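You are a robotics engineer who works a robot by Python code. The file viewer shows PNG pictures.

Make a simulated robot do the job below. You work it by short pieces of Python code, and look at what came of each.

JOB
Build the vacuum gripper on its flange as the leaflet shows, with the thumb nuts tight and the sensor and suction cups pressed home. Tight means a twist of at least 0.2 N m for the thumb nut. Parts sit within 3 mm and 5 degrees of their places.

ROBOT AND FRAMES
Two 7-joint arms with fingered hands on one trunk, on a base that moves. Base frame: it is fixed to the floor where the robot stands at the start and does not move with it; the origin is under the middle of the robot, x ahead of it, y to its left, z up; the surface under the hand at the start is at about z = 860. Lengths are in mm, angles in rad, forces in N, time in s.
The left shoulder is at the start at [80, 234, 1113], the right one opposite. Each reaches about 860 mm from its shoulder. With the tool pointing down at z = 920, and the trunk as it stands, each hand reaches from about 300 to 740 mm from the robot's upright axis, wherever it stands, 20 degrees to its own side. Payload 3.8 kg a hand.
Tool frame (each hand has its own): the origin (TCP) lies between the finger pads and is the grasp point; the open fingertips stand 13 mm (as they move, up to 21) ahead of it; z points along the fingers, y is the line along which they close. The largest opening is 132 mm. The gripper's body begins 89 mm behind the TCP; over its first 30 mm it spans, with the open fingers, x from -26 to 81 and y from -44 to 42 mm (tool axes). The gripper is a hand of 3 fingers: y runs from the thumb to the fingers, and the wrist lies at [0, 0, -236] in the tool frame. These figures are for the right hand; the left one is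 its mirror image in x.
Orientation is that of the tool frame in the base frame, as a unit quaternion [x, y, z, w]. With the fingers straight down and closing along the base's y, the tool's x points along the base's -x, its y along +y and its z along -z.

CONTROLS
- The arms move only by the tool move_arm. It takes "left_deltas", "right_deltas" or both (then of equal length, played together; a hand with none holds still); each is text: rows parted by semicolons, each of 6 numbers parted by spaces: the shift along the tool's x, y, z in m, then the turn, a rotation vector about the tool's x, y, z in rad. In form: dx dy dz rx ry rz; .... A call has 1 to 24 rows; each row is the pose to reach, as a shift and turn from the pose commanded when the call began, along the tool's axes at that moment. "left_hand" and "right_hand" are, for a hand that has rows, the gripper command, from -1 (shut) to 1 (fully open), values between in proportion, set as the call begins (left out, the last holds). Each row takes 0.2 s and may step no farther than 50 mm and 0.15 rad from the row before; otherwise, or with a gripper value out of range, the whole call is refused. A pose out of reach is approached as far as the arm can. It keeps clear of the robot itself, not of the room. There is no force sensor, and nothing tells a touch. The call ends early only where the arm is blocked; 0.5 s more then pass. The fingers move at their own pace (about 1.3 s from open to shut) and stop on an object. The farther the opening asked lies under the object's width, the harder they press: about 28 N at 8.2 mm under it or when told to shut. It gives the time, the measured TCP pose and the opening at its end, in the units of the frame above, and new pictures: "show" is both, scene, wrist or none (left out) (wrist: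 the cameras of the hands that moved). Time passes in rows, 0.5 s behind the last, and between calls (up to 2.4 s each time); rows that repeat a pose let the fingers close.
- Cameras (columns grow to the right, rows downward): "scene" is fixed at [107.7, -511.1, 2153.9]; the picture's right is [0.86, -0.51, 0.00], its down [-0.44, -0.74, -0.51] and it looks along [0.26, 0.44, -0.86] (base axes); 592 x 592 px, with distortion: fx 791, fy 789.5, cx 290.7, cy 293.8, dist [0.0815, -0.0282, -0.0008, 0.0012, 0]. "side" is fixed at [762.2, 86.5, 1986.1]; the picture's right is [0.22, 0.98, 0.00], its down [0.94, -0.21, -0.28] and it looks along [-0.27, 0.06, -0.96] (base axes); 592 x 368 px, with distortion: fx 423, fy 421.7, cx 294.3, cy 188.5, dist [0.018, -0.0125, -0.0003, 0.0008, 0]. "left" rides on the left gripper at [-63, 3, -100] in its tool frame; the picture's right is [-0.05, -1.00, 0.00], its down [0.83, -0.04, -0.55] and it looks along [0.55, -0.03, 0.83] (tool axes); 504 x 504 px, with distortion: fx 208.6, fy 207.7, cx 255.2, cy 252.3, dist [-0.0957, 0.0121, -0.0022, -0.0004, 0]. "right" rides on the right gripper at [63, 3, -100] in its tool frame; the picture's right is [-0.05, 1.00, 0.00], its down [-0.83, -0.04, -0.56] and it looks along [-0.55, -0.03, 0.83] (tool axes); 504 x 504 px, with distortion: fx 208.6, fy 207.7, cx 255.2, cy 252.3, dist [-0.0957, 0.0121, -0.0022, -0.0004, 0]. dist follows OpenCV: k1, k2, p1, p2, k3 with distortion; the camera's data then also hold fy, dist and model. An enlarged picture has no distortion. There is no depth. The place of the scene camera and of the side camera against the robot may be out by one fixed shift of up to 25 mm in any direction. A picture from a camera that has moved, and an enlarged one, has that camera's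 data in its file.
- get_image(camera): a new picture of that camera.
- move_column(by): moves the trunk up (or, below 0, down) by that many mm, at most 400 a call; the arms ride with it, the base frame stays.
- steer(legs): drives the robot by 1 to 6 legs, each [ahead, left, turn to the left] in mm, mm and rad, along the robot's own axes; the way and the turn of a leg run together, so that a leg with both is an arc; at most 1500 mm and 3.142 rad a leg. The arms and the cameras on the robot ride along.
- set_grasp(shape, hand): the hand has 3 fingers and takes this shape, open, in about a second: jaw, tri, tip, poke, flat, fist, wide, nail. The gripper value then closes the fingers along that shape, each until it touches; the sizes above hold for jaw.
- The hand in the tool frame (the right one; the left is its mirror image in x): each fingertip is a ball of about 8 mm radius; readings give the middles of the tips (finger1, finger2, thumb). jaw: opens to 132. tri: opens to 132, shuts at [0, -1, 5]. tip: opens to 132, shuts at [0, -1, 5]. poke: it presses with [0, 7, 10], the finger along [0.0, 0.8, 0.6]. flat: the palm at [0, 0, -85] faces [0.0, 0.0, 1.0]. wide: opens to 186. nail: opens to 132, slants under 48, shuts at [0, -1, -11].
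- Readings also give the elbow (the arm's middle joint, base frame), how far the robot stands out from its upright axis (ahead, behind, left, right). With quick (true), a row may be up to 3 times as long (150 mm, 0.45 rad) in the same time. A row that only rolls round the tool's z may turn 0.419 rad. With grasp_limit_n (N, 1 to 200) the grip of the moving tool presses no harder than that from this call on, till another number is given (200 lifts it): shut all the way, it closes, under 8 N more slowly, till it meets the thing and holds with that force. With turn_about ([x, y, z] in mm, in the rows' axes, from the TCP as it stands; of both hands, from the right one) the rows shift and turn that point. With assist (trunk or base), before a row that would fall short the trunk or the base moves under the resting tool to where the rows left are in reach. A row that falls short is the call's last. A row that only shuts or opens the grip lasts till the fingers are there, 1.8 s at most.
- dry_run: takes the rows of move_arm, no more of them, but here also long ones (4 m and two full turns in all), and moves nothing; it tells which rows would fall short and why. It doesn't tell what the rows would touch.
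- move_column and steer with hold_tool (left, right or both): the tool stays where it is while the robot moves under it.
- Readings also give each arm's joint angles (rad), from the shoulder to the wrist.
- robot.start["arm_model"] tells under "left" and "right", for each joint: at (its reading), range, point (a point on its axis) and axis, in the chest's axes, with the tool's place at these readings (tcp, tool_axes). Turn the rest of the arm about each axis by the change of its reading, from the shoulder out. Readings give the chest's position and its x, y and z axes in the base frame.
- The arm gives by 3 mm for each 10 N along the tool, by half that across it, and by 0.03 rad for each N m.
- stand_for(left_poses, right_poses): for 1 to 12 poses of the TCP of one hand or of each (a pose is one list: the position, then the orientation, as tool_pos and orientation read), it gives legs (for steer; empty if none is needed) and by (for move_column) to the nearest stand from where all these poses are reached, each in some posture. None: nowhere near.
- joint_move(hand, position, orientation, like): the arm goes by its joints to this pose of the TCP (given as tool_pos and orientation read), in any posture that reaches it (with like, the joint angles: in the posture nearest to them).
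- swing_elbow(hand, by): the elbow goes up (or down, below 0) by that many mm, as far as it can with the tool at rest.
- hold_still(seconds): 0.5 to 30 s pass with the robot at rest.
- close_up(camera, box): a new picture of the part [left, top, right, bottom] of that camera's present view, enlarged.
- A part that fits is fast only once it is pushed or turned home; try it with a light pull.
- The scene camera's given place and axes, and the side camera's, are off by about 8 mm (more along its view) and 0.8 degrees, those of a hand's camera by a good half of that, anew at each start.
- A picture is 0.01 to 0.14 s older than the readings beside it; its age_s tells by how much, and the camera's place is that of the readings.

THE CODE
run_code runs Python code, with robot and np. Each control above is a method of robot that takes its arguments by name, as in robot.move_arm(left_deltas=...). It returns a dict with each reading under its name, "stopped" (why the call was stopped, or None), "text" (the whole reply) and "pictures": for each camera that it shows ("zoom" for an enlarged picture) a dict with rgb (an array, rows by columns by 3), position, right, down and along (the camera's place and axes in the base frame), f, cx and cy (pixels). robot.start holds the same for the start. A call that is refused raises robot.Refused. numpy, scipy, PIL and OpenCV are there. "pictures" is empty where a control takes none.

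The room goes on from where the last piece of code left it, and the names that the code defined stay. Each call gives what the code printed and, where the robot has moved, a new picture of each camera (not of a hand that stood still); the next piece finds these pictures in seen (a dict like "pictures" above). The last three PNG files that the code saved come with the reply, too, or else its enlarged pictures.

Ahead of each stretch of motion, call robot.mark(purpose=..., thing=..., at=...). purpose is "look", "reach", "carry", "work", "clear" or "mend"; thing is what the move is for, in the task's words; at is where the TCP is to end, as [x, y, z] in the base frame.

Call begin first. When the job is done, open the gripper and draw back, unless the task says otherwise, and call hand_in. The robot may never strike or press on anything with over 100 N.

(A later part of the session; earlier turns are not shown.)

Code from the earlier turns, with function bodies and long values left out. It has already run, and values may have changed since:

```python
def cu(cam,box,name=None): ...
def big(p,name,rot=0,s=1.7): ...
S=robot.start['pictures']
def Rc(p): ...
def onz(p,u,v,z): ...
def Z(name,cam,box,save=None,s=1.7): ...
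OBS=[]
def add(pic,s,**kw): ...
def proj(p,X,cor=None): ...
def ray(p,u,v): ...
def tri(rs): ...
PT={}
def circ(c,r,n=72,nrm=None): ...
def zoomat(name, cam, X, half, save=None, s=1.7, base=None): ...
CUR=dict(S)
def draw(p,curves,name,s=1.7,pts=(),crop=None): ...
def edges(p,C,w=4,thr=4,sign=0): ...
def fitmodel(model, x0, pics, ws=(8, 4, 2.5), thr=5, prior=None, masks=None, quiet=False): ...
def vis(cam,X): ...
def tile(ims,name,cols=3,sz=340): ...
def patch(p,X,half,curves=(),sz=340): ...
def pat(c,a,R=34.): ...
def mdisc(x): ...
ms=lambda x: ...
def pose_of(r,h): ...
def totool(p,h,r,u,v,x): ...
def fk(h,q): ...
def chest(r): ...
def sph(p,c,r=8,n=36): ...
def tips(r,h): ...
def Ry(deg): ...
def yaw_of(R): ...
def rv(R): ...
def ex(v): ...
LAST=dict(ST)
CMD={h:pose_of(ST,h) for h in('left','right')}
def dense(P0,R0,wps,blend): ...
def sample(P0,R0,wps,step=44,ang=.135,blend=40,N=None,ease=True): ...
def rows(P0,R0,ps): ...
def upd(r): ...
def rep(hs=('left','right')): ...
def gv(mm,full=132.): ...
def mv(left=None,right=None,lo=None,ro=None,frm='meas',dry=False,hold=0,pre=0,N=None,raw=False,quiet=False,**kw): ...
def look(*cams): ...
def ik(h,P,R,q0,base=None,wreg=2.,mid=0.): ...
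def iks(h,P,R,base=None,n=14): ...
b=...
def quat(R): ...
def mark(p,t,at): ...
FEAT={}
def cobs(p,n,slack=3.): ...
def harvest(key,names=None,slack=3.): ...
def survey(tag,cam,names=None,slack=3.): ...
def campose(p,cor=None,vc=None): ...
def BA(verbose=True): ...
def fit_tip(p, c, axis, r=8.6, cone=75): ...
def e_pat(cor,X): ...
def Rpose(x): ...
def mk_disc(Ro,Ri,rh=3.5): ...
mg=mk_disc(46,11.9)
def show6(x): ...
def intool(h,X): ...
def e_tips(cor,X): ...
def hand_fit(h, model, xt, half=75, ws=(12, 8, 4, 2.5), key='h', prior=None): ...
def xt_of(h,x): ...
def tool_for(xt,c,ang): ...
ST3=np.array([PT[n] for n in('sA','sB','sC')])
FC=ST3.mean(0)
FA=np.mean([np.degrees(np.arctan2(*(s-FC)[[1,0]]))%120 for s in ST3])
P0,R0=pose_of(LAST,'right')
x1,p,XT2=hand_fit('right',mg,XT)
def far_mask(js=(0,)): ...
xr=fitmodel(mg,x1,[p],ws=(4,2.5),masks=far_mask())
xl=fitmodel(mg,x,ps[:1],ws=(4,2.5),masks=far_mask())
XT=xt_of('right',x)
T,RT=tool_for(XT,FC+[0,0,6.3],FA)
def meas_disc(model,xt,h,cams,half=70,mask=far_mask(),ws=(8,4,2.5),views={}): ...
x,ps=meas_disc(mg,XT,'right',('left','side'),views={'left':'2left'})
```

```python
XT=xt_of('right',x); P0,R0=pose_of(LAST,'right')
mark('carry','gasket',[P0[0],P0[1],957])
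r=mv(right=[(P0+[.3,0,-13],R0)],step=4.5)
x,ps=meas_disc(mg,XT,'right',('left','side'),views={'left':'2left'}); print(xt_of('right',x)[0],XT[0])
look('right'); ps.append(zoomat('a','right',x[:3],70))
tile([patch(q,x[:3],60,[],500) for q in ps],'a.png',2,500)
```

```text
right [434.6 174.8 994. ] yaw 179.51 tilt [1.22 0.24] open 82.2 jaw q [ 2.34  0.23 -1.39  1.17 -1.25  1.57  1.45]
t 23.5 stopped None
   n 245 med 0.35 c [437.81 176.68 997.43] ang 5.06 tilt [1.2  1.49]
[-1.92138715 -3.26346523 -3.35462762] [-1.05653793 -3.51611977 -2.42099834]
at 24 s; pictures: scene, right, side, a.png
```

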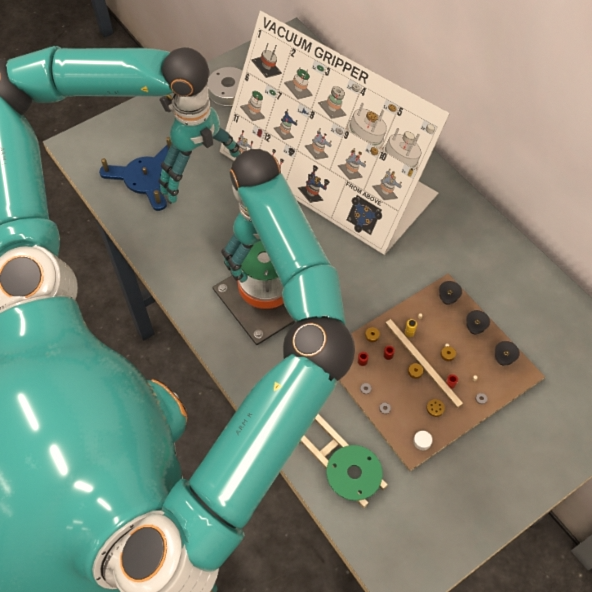

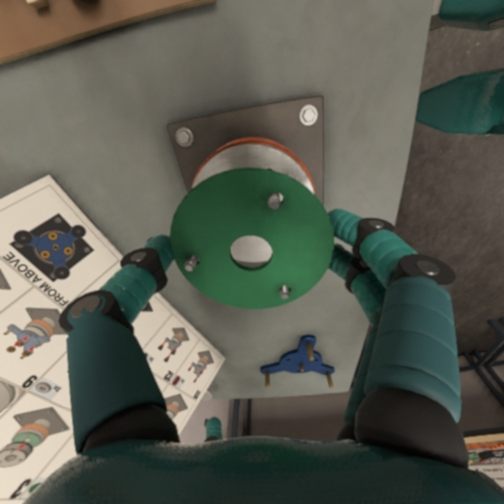

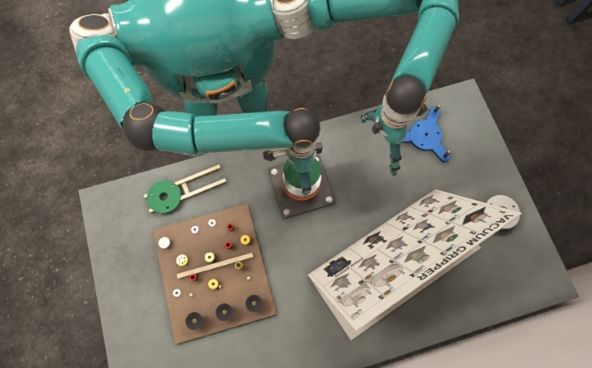

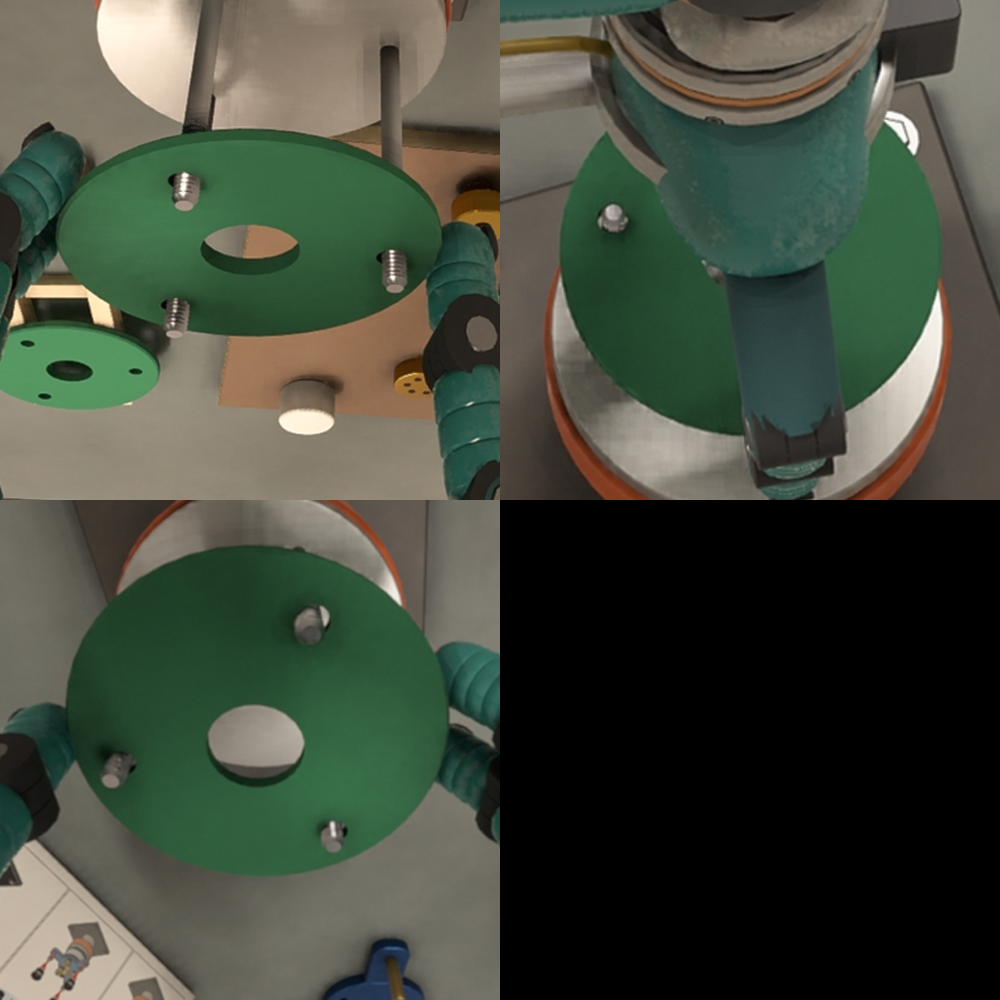

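```python
P0,R0=pose_of(LAST,'right')
r=mv(right=[(np.r_[P0[:2]+[0,.8],957],R0)],step=11)
look('left'); a=patch(zoomat('a','left',[*FC[:2],970],80),[*FC[:2],970],75,[],500)
mark('clear','gasket',[445,-35,1035])
P0,R0=pose_of(LAST,'right')
r=mv(right=[(P0+[0,0,80],R0),([445,-35,1035],180)],ro=gv(112),pre=2,grasp_limit_n=200)
look(); ps=[zoomat('m'+c,c,[*FC[:2],955],75) for c in('left','right','side')]; ps[0]['view']='2left'
x=fitmodel(mg,[*FC[:2],942.4,np.radians(FA),0,0],[ps[0],ps[2]],masks=far_mask()); show6(x)
tile([a]+[patch(q,[*FC[:2],955],75,mg(x),500) for q in ps],'a.png',2,500)
```

```text
right [435.7 174.7 958.4] yaw 179.35 tilt [1.54 0.23] open 84.1 jaw q [ 2.28  0.22 -1.42  1.21 -1.3   1.51  1.47]
t 25.0 stopped None
right [ 445.1  -33.3 1032.7] yaw 180.00 tilt [-0.08  0.41] open 112.1 jaw q [ 2.22  0.86 -1.32  1.75 -1.2   1.63  1.39]
t 28.1 stopped None
   n 299 med 0.48 c [438.17 177.03 942.52] ang 4.62 tilt [ 0.39 -0.05]
at 28 s; pictures: scene, right, side, a.png
```

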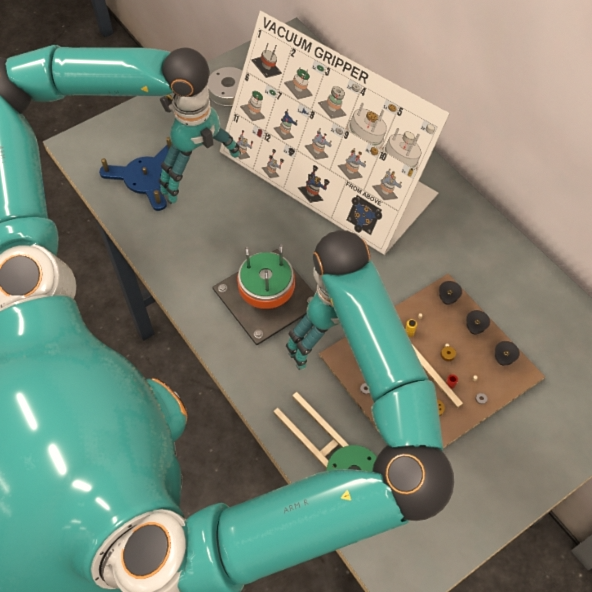

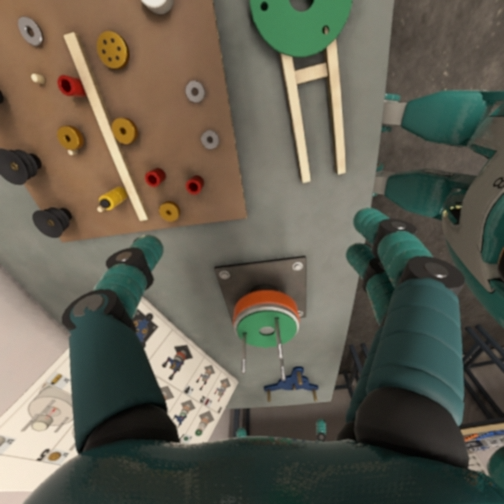

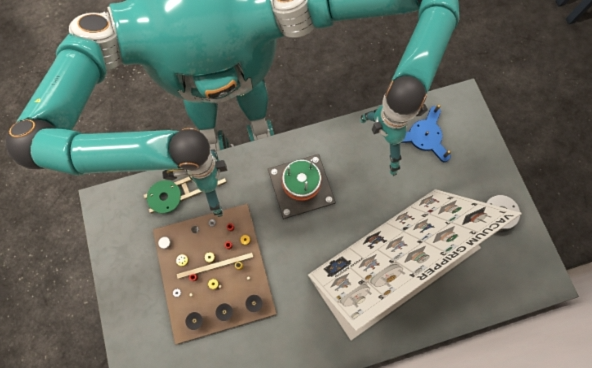

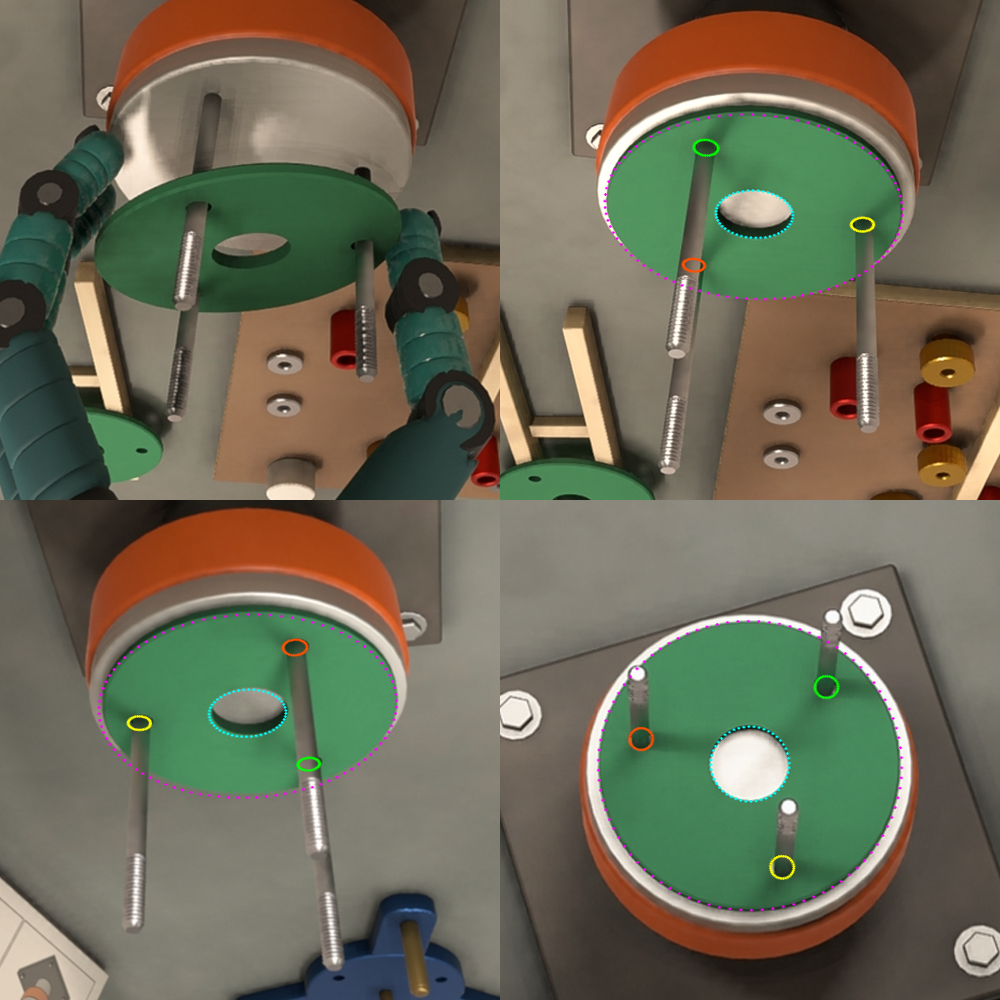

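```python
FEAT.pop('cfl'); FEAT['cgk']=[np.r_[x[:3]],11.85]
survey('5','right',['cnut1','cnut2','cnut3','cw1','cw2','cw3','csl1','csl2','cstrn','cg10','cg11','ccupA','cgk','csp0','csp1','csp2'])
survey('0','side',['cgk']);survey('2','left',['cgk']);survey('0','scene',['cgk'])
p=zoomat('R5f','right',FC-[0,0,10],45); p['view']='5right'; draw(p,[circ(s,2,16) for s in ST3],'a.png',2)
print(tri([ray(S['scene'],186,415),ray(S['side'],226,100)]))
Z('b','left',[0,170,200,430],'b.png')
for nm,h,P,y in [('body','left',[622,684,882],201),('body hi','left',[560,640,1000],201),('fl','left',[438,177,1030],223),('sp','left',[362,553,880],200),('cup','right',[731,-152,890],200),('g1','right',[394,-194,876],192)]:
    print(nm,ik(h,P,Ry(y),np.array(LAST[h+'_joint angles']),(50,190),mid=3))
```

```text
5 right ['cnut1', 'cnut3', 'cw1', 'cw2', 'cw3', 'csl1', 'cstrn', 'cg10', 'cg11', 'ccupA', 'cgk', 'csp0', 'csp1', 'csp2']
0 side ['cgk']
2 left ['cgk']
0 scene ['cgk']
[189.24107781  13.58117503 944.84419598]
body (array([ 1.80245598,  1.39742768, -1.5821419 ,  1.09671793, -1.2842956 ,  1.3917478 ,  0.43196403]), np.float64(0.04706904159047828), array([ 326.43005094,  674.97806075, 1163.12881918]), np.float64(0.6153822033941969))
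body hi (array([ 2.07600702,  1.6172751 , -1.58168282,  1.47728768, -1.28105711,  1.60910676,  0.66165086]), np.float64(0.0276234211872803), array([ 267.55715894,  699.34418128, 1216.49548953]), np.float64(0.3980232430983852))
fl (array([ 2.4449473 ,  0.78262767, -1.52845604,  1.8459993 , -1.05363609,  1.4271515 ,  2.2709608 ]), np.float64(0.04467882873193749), array([ 397.46061382,  472.03845793, 1294.48127877]), np.float64(0.5221126993924838))
sp (array([ 1.8461751 ,  2.01782951, -1.63303197,  2.44140453, -1.49119043,  1.25122263,  1.14963696]), np.float64(0.10957890478833959), array([ 143.81422816,  735.91399   , 1207.68095624]), np.float64(0.07186547042146918))
cup (array([ 1.89035402,  0.83092063, -1.50422195,  0.51494619, -1.35028187,  1.52128466, -0.26268469]), np.float64(0.24635698885642954), array([ 431.74593472, -148.87055709, 1134.49574408]), np.float64(0.480036193803433))
g1 (array([ 1.7937658 ,  1.96665805, -1.59825989,  2.30327757, -1.46774059,  1.241029  ,  0.49797923]), np.float64(0.06442434203575212), array([ 160.24196877, -355.2537298 , 1205.90035904]), np.float64(0.20999243174549687))
at 28 s; pictures: a.png, b.png
```

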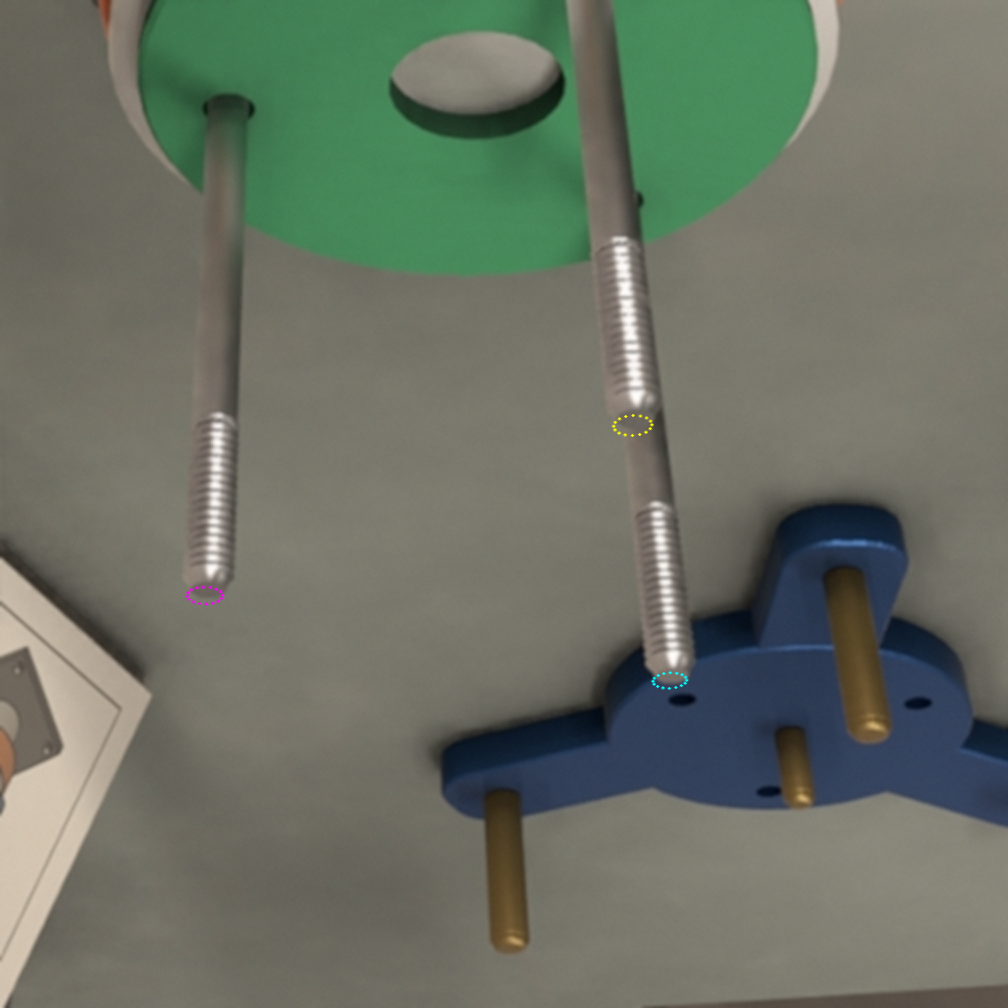

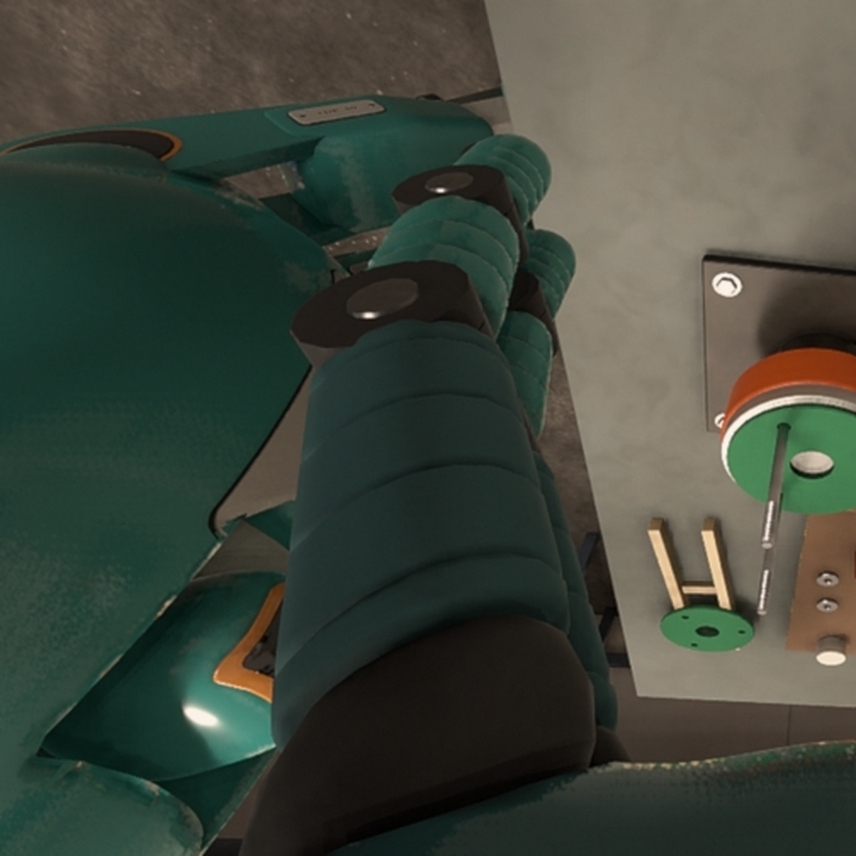

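```python
add('R5f',2,sA=(207,591),sB=(669,678),sC=(633,419)); BA(False)
mark('reach','grey body',[459,546,1030])
r=upd(robot.steer(legs=[[40,170,0]],hold_tool='right')); rep(); print(LAST['robot x, y, heading'],LAST['chest position'],LAST['chest axes'])
for h in CMD: CMD[h]=pose_of(LAST,h)
look()
b=np.r_[FEAT['cbody'][0][:2]+[0,-3],888.]
p=zoomat('S6b','scene',b,70); p['view']='0scene'; q=zoomat('D6b','side',b,70); q['view']='0side'
mb=mk_disc(46,15.5,3.5)
x=fitmodel(mb,[*b,1.8,0,0],[p,q],ws=(14,8,4,2.5),masks=far_mask(),prior=[9,9,9,1,.001,.001]); show6(x); BD=x
pr=zoomat('a','right',FC-[0,0,30],70)
tile([patch(p,b,70,mb(x),500),patch(q,b,70,mb(x),500),patch(pr,FC-[0,0,30],70,[circ(s,2,16) for s in ST3]+[circ(FEAT['cgk'][0],11.85)],500)],'a.png',2,500)
```

```text
Traceback (most recent call last):
  File "code41", line 1, in <module>
    add('R5f',2,sA=(207,591),sB=(669,678),sC=(633,419)); BA(False)
                                                         ~~^^^^^^^
  File "code21", line 11, in BA
    names=[n for n in dict.fromkeys(o[1] for o in OBS) if len({vw(o) for o in OBS if o[1]==n})>1]
                                                               ~~^^^
  File "code21", line 10, in <lambda>
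    vw=lambda o:PIC[o[0]]['view']
                ~~~~~~~~~^^^^^^^^
KeyError: 'view'
at 28 s; pictures: none, as the robot has not moved
```

```python
OBS[:]=[o for o in OBS if o[0]!='mright']; BA(False)
mark('reach','grey body',[459,546,1030])
r=upd(robot.steer(legs=[[40,170,0]],hold_tool='right')); rep(); print(LAST['robot x, y, heading'],LAST['chest position'],LAST['chest axes'])
for h in CMD: CMD[h]=pose_of(LAST,h)
look()
b=np.r_[FEAT['cbody'][0][:2]+[0,-3],888.]
p=zoomat('S6b','scene',b,70); p['view']='0scene'; q=zoomat('D6b','side',b,70); q['view']='0side'
mb=mk_disc(46,15.5,3.5)
x=fitmodel(mb,[*b,1.8,0,0],[p,q],ws=(14,8,4,2.5),masks=far_mask(),prior=[9,9,9,1,.001,.001]); show6(x); BD=x
pr=zoomat('a','right',FC-[0,0,30],70)
tile([patch(p,b,70,mb(x),500),patch(q,b,70,mb(x),500),patch(pr,FC-[0,0,30],70,[circ(s,2,16) for s in ST3]+[circ(FEAT['cgk'][0],11.85)],500)],'a.png',2,500)
```

```text
scene [-7.3 -1.3 13.3] [-0.23  0.48  0.24] sd [1.5 1.5 1.2]
side [ 4.5 -3.1  6.8] [-0.05  0.24  0.7 ] sd [1.1 1.3 1. ]
left [-0.3  0.3 -2.4] [-0.03 -0.02 -0.01] sd [0.5 0.4 0.6]
right [-0.3 -1.8 -0. ] [ 0.07 -0.21 -0.05] sd [0.4 0.4 0.5]
rms 0.63 169
  res ('5rightcg10', 'cg10') [2.9 1.2]
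  res ('5rightcg11', 'cg11') [ 3.2 -0.8]
left [ 458.3  546.2 1030. ] yaw 190.07 tilt [ 0.09 -0.07] open 132.0 jaw q [ 2.15  1.79 -1.48  1.95 -1.21  1.67  0.81]
right [ 445.8  -31.9 1032.9] yaw 180.00 tilt [-0.16  0.32] open 112.1 jaw q [ 2.09  1.4  -1.24  2.1  -1.16  1.67  1.2 ]
t 32.1 stopped None
[44.5, 168.9, -0.0] [69.9, 170.9, 1112.1] [[0.9242, 0.0012, -0.3819], [-0.0015, 1.0, -0.0004], [0.3819, 0.0009, 0.9242]]
   n 270 med 0.33 c [621.73 679.03 888.02] ang 102.96 tilt [-0.24  0.02]
at 32 s; pictures: scene, left, side, a.png
```

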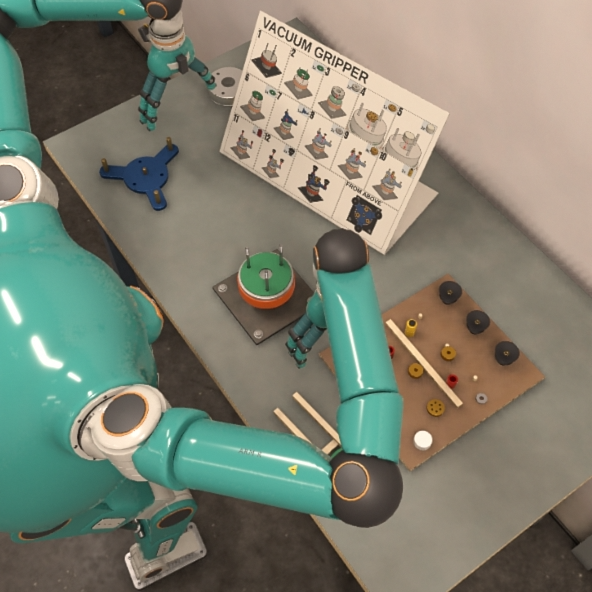

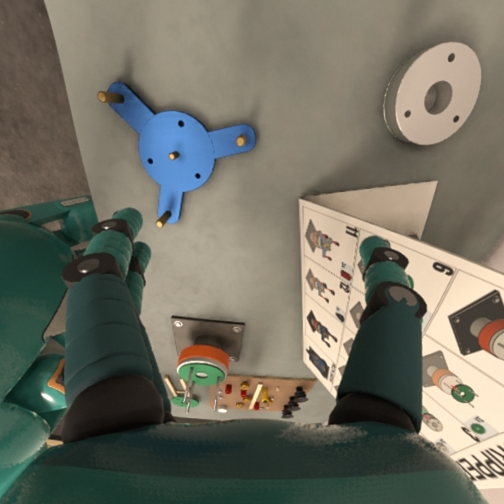

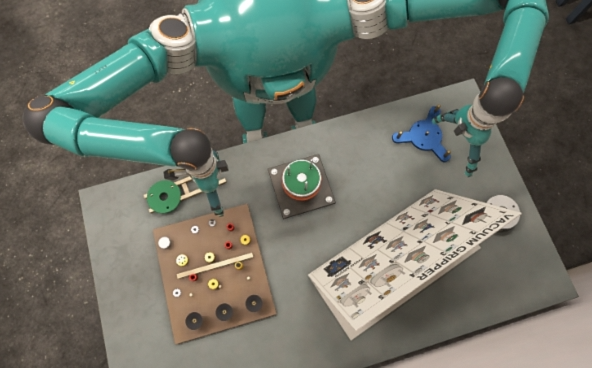

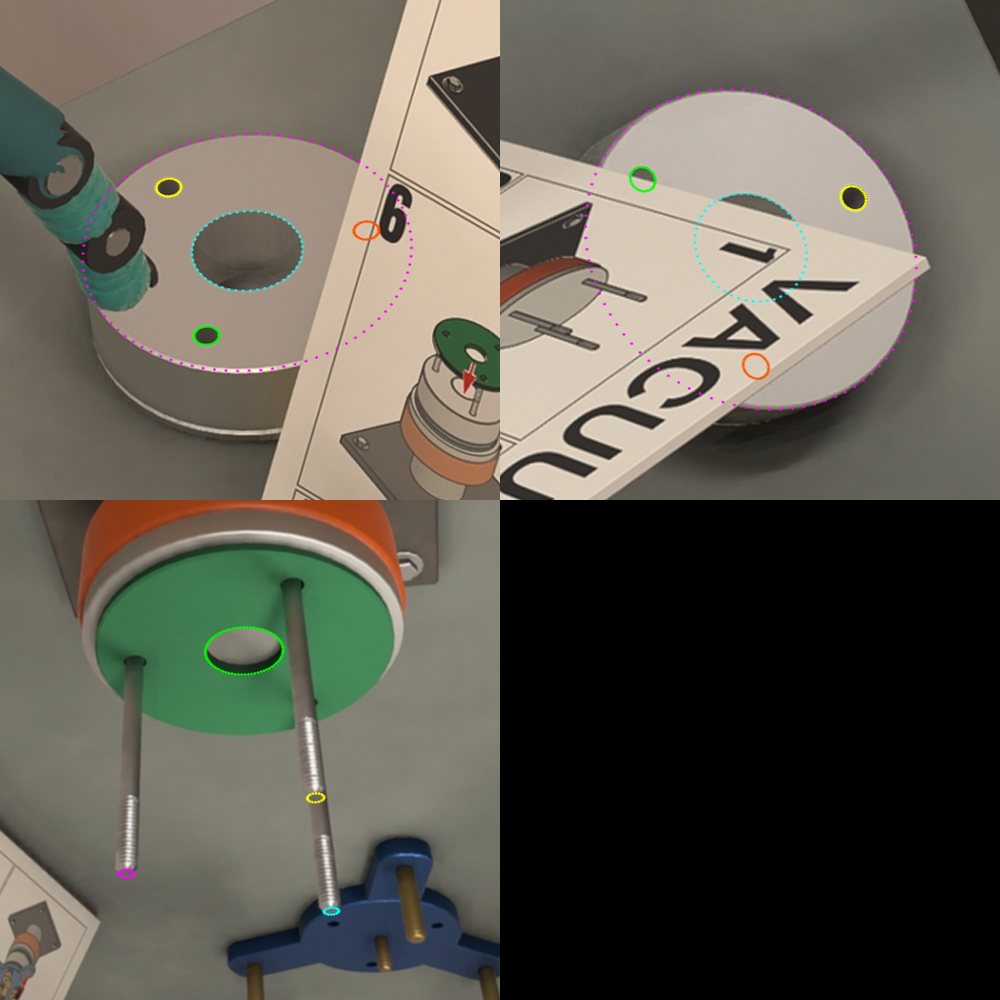

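```python
FEAT['cbody'][0]=BD[:3].copy()
for k,h in enumerate(pat(BD[:3],BD[3])): FEAT['cbody%d'%k][0]=h
survey('6','left',['cbody','cbody0','cbody1','cbody2','csp0','csp1','csp2','cgk'],slack=4)
survey('6','right',['cnut1','cw1','cw2','cw3','csl1','cstrn','cgk','ccupA','csp0','csp1','csp2'])
survey('0','scene',['csp2'])
BA()
L=CUR['left']; e=[tri([ray(S['scene'],261,11),ray(S['side'],521,213)]),onz(L,300,200,862),onz(L,436,181,862)]
print(np.round(e)); d=(e[2]-e[1])[:2]; d/=np.linalg.norm(d); n=np.array([-d[1],d[0]]); print(np.degrees(np.arctan2(d[1],d[0])),[(FEAT['cbody'][0][:2]-k[:2])@n for k in e])
p=zoomat('a','left',FEAT['cbody'][0],70,'a.png')
```

```text
6 left ['cbody', 'cbody0', 'cbody1', 'cbody2', 'csp0', 'csp1', 'csp2', 'cgk']
6 right ['cnut1', 'cw1', 'cw2', 'cw3', 'csl1', 'cstrn', 'cgk', 'ccupA', 'csp0', 'csp1', 'csp2']
0 scene ['csp2']
scene [-7.6 -1.  13.5] [-0.24  0.47  0.24] sd [1.3 1.3 1.1]
side [ 4.6 -3.   7. ] [-0.06  0.25  0.69] sd [1.  1.2 1. ]
left [-0.3  0.3 -2.4] [-0.05 -0.03 -0.  ] sd [0.4 0.4 0.6]
right [-0.2 -1.8 -0.2] [ 0.05 -0.2  -0.05] sd [0.4 0.4 0.5]
   0left [ 0.01  0.43 -0.12] [ 0.01  0.01 -0.02]
   0right [-0.56  0.38 -0.32] [ 0.04  0.03 -0.02]
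   1right [-0.29 -0.11  1.09] [ 0.   -0.   -0.04]
   2right [0.8  0.   1.04] [-0.01 -0.04 -0.02]
   2left [ 0.11 -0.12  0.15] [0.01 0.01 0.01]
   4right [-0.56  0.07 -0.55] [-0.02  0.04  0.03]
   5right [-0.33  0.25 -0.37] [ 0.03 -0.01  0.04]
   6left [ 0.02 -0.25  0.15] [-0.02 -0.03  0.02]
   6right [ 0.09 -0.26 -0.81] [-0.03  0.01  0.01]
rms 0.6 190
  res ('5rightcg10', 'cg10') [3. 1.]
  res ('5rightcg11', 'cg11') [ 3.3 -0.9]
cupA [720.3  -2.4 899.9]; cupB [725.  -77.3 900.7]; cupC [ 730.8 -152.1  900.6]; sens [621.3 -24.2 907.7]; p1 [297.4 599.9 903.1]; p2 [354.5 473.7 903.2]; p0 [362.6 553.3 886.3]; sA [ 471.7  180.2 1004.1]; sB [ 418.3  204.8 1004.1]; sC [ 423.8  146.2 1004.1]; bMM [383.9 112.1 871.9]; bMP [372.6 231.2 872.1]; cnut1 [557.3   1.8 885.7]; cnut2 [583.4 -95.8 885.9]; cnut3 [652.1 -96.7 885.7]; cw1 [492.6 -77.5 874. ]; cw2 [ 501.3 -124.7  874.1]; cw3 [ 654.1 -192.1  873.8]; csl1 [516.6 -30.4 891.7]; csl2 [562.9 -42.9 891.9]; ccupA [720.5  -2.5 904.6]; ccupB [725.9 -77.  904.7]; ccupC [ 731.5 -151.8  904.7]; cstrn [ 575.6 -167.8  877.5]; cfilt [ 521.9 -205.6  884.6]; cg1 [ 394.4 -194.   877.2]; cg10 [ 427.6 -186.8  877.1]; cg2 [369.1 -76.8 877.1]; cg20 [402.3 -69.7 877.1]; cg21 [346.3 -51.6 877.1]; cg22 [ 358.7 -109.2  877.3]; cfl [437.9 176.8 938.6]; cg11 [ 371.6 -168.8  876.9]; cg12 [ 383.9 -226.3  877.2]; cbody [621.8 678.8 888.4]; cbody0 [614.1 711.9 888.4]; cbody1 [596.8 655.6 888.6]; csp0 [366.  587.1 870.9]; csp1 [331.6 539.3 870.9]; csp2 [390.2 533.4 870.9]; p3 [434.6 586.3 903.2]; cgk [437.8 177.  942.6]
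[[ 662.  587. 1124.]
 [ 525.  529.  862.]
 [ 700.  603.  862.]]
22.816211296218505 [np.float64(100.03719485999919), np.float64(100.36568383800136), np.float64(100.36568383800136)]
at 32 s; pictures: a.png
```

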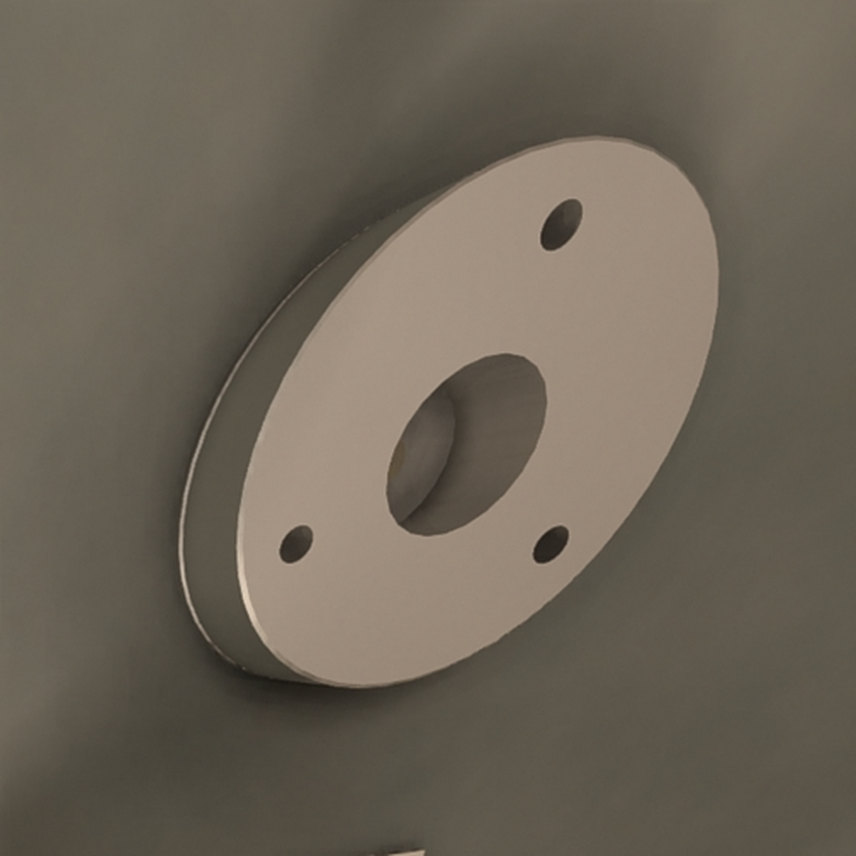

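```python
B=FEAT['cbody'][0].copy()
W=[([500,660,1010],200),([B[0]-8,B[1]+12,950],203),([B[0],B[1],904],203)]
mv(left=W,dry=True)
mark('reach','grey body',[B[0],B[1],881.5])
r=mv(left=W,lo=gv(116),step=36); look('left')
p=zoomat('a','left',B,75); x=fitmodel(mb,BD,[p],ws=(12,8,4,2.5),masks=far_mask()); show6(x); print(intool('left',x[:3]),LAST['left_fingertips']); draw(p,mb(x),'a.png');
```

```text
8 rows: every row is in reach
left fingertips at the last pose, as now bent (base frame): [[549.0, 661.0, 898.0], [559.0, 639.0, 898.0], [691.0, 709.0, 899.0]]
left [622.  680.  903.6] yaw 202.84 tilt [-0.06 -0.1 ] open 116.3 jaw q [ 1.85  1.36 -1.6   0.98 -1.26  1.45  0.39]
t 34.6 stopped None
   n 204 med 0.32 c [621.5  679.53 888.22] ang 103.05 tilt [0.33 0.47]
[ 0.22383994  0.62364911 15.38008801] [[-11.3, 65.7, 6.8], [11.8, 65.9, 6.5], [0.0, -67.3, 3.9]]
at 35 s; pictures: scene, left, side, a.png
```

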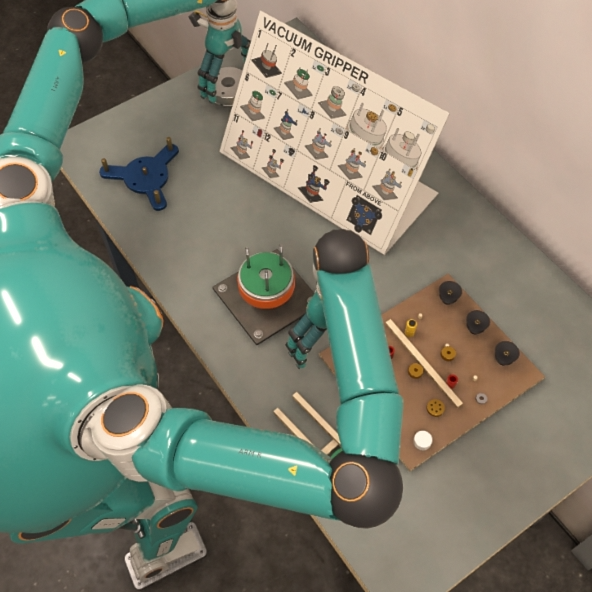

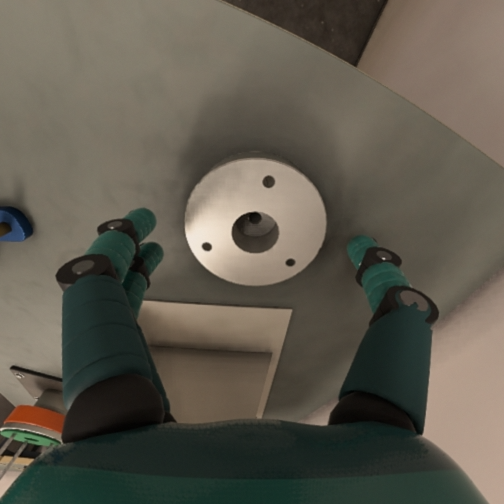

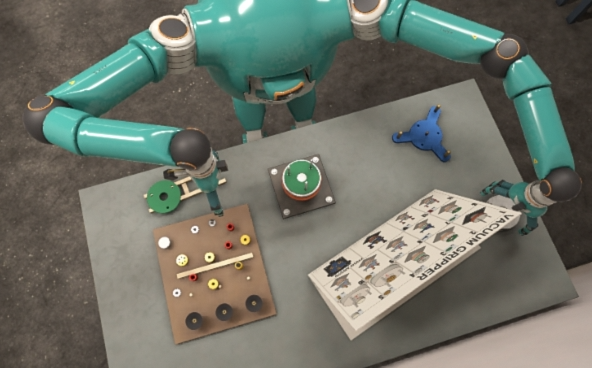

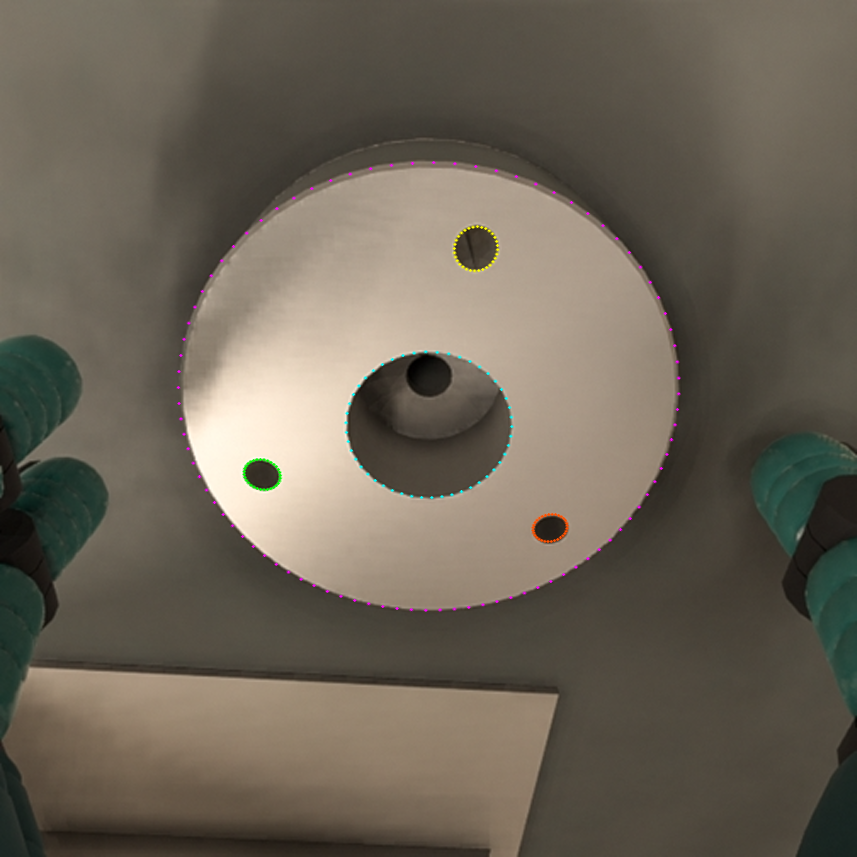

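```python
for zz in(860,862,864,866,868): print(zz,onz(p,429.5/1.7,375/1.7,zz).round(1),np.linalg.norm(onz(p,433/1.7,439/1.7,zz)[:2]-x[:2]).round(1),np.linalg.norm(onz(p,429/1.7,139/1.7,zz)[:2]-x[:2]).round(1))
BD=x.copy(); BD[4:]=0
r=mv(left=[([x[0],x[1],880.5],203)],step=12)
r=mv(left=[CMD['left']],frm='cmd',raw=True,lo=-1,grasp_limit_n=20); print(LAST['left_fingertips'])
x,p,XT=hand_fit('left',mb,xt_of('left',BD)); print(XT[0]); draw(p,mb(x),'a.png');
```

```text
860 [622.6 678.  860. ] 18.1 45.4
862 [622.2 678.8 862. ] 17.0 45.6
864 [621.8 679.6 864. ] 15.9 45.9
866 [621.4 680.4 866. ] 14.8 46.2
868 [621.  681.2 868. ] 13.6 46.4
left [621.2 679.5 880.1] yaw 202.84 tilt [-0.06 -0.1 ] open 116.3 jaw q [ 1.81  1.36 -1.6   0.99 -1.26  1.4   0.39]
t 35.4 stopped None
left [621.5 679.4 880.1] yaw 202.84 tilt [ 0. -0.] open 85.1 jaw q [ 1.81  1.36 -1.6   0.99 -1.26  1.4   0.39]
t 37.5 stopped None
[[-12.0, 50.1, 5.0], [12.4, 50.0, 5.2], [-0.6, -52.8, 3.7]]
   n 224 med 0.33 c [622.24 679.2  889.01] ang 103.04 tilt [0.35 0.52]
[ 0.46928781 -0.60065988 -8.90523175]
at 38 s; pictures: scene, left, side, a.png
```

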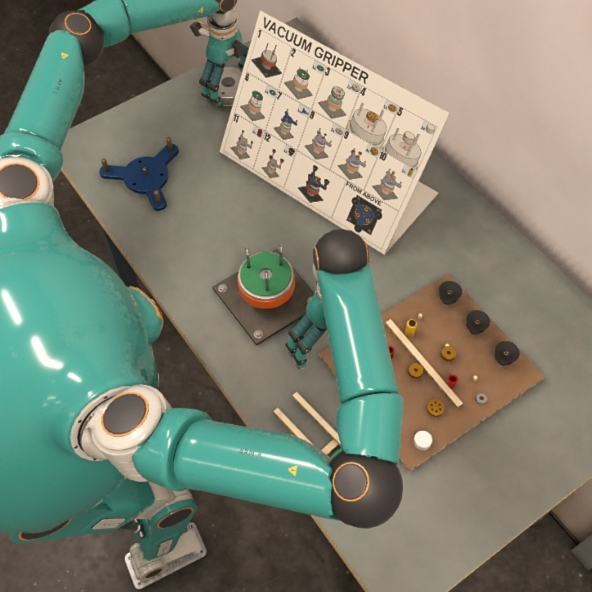

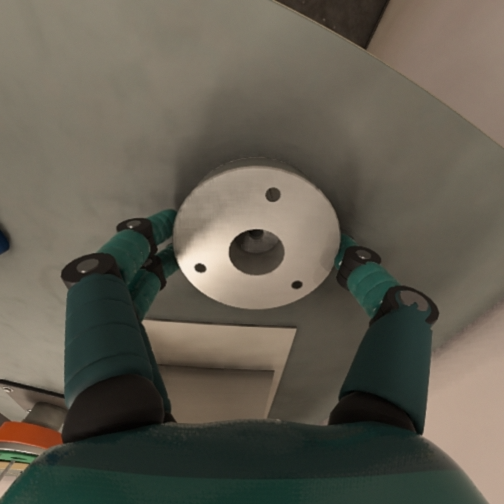

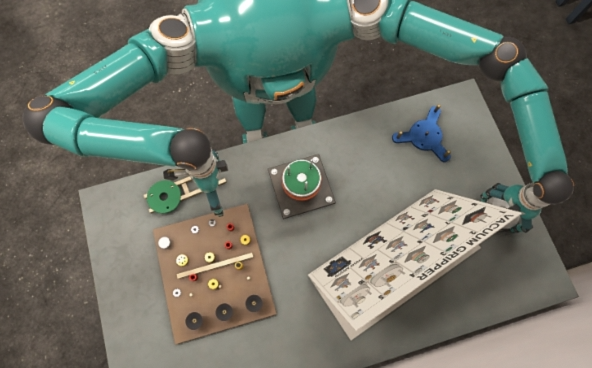

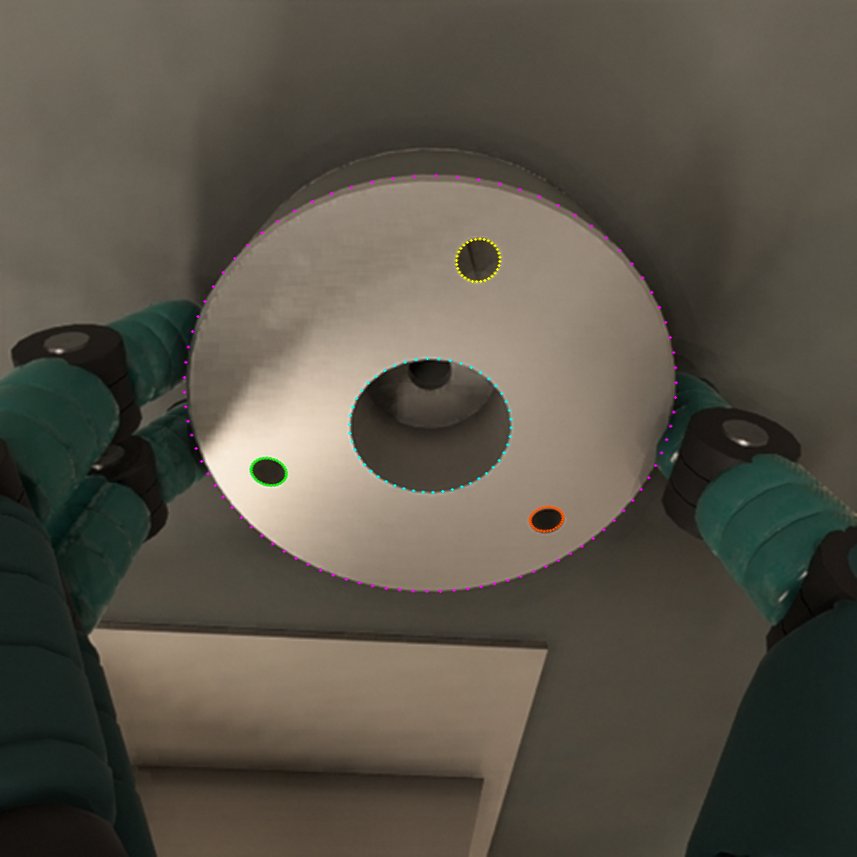

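```python
ST3=np.array([PT[n] for n in('sA','sB','sC')]); FC=ST3.mean(0); FA=np.mean([np.degrees(np.arctan2(*(s-FC)[[1,0]]))%120 for s in ST3])
mark('carry','grey body',[FC[0],FC[1],1028])
P0,R0=pose_of(LAST,'left')
r=mv(left=[(P0+[-3,0,24],None)],step=10)
x,p,XT2=hand_fit('left',mb,XT); print(XT2[0],np.degrees(rv(XT[1].T@XT2[1])).round(2)); draw(p,mb(x),'a.png')
if np.linalg.norm(XT2[0]-XT[0])<2.5:
    XT=XT2; T,RT=tool_for(XT,FC+[0,0,26+7],FA+120)
    W=[([470,630,985],208),([420,430,1050],218),(T+[0,30,22],RT),(T,RT)]
    mv(left=W,dry=True,step=36)
    r=mv(left=W,step=36)
```

```text
left [618.  678.5 903.3] yaw 203.00 tilt [ 0. -0.] open 82.5 jaw q [ 1.85  1.38 -1.59  1.01 -1.27  1.44  0.4 ]
t 38.5 stopped None
   n 224 med 0.36 c [617.39 679.44 911.52] ang 103.10 tilt [0.35 0.25]
[-1.10699866  0.19042274 -8.21763875] [-0.26  0.07 -0.1 ]
20 rows: every row is in reach
left fingertips at the last pose, as now bent (base frame): [[398.0, 150.0, 1024.0], [415.0, 133.0, 1024.0], [478.0, 213.0, 1026.0]]
left [ 440.   175.4 1027.7] yaw 225.59 tilt [ 0.17 -0.19] open 82.1 jaw q [ 2.35  0.82 -1.44  1.85 -1.12  1.5   2.31]
t 43.0 stopped None
at 43 s; pictures: scene, left, side, a.png
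```

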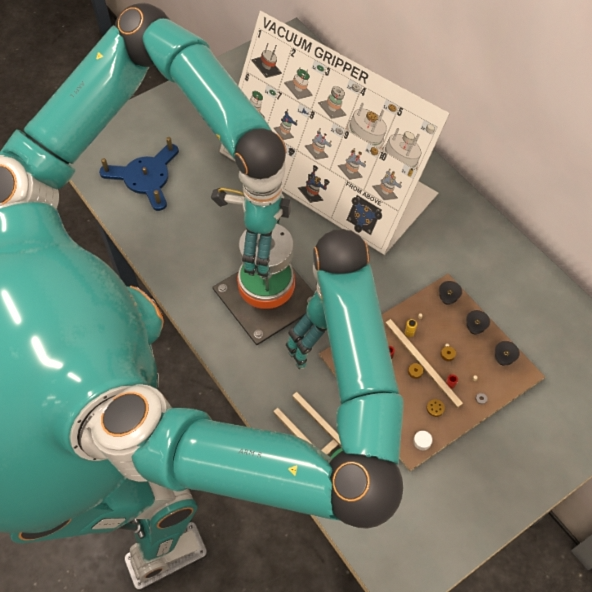

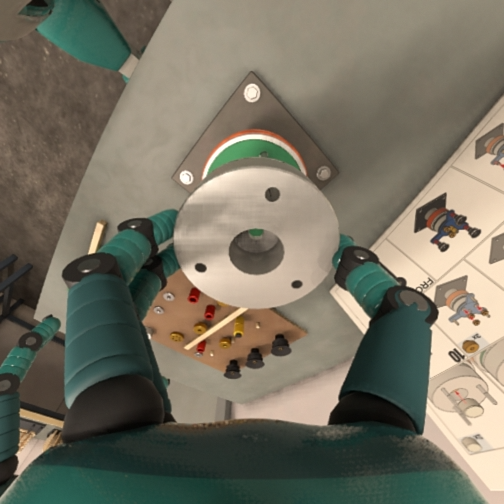

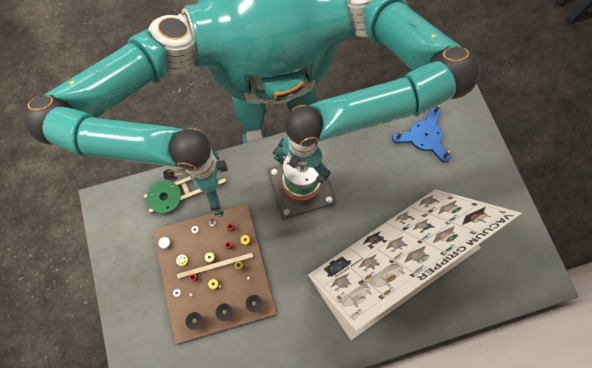

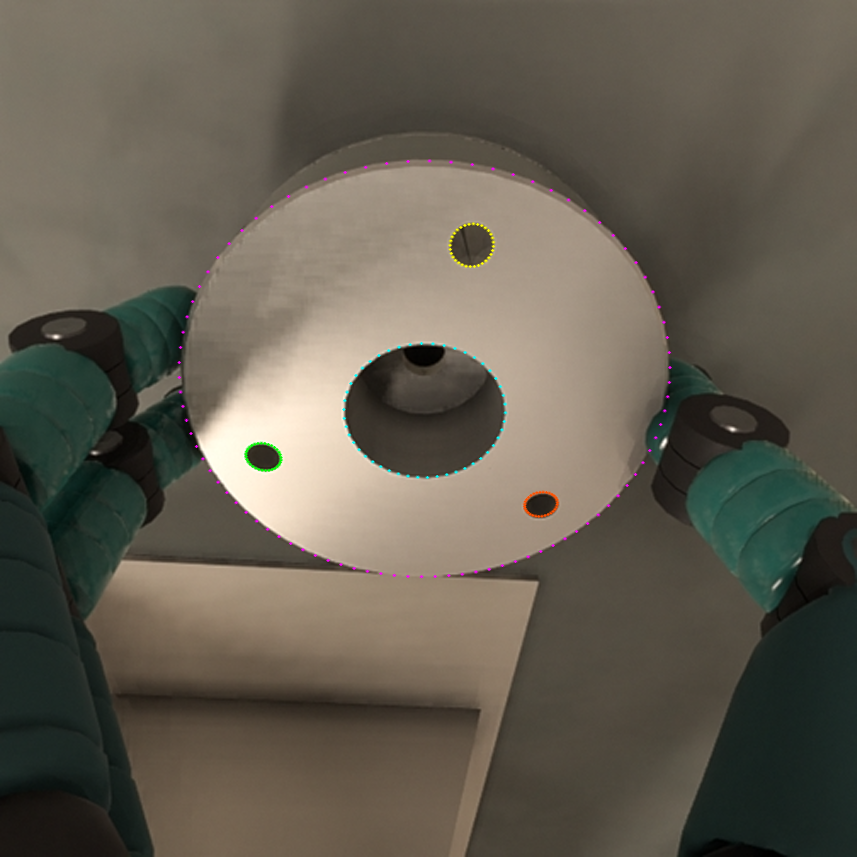

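```python
def mb(x):
    R=Rpose(x); c=x[:3]
    return [circ([0,0,-.7],45.8,90)@R.T+c,circ([0,0,0],15.5,48)@R.T+c]+[circ(h,3.5,32)@R.T+c for h in pat([0,0,0],0)]
def holes_err(x,t): 
    H=np.array(pat([0,0,-t],0))@Rpose(x).T+x[:3]
    return np.array([H[np.linalg.norm(H[:,:2]-s[:2],axis=1).argmin()]-s for s in ST3]).round(2)
VW={'right':'6right'}
x,ps=meas_disc(mb,XT,'left',('right','side','scene'),views=VW,half=75); print(holes_err(x,26))
xl,p,_=hand_fit('left',mb,XT)
tile([patch(q,x[:3]-[0,0,15],70,mb(x)+[circ(s,2,16) for s in ST3],500) for q in ps+[p]],'a.png',2,500)
```

```text
n 380 med 0.34 c [ 440.99  176.06 1036.37] ang 126.06 tilt [-0.56 -0.4 ]
[[ 3.25 -0.83  6.52]
 [ 2.83 -1.53  5.89]
 [ 3.62 -1.46  6.52]]
   n 212 med 0.23 c [ 442.53  175.77 1035.96] ang 125.90 tilt [-0.48 -0.53]
at 43 s; pictures: a.png
```

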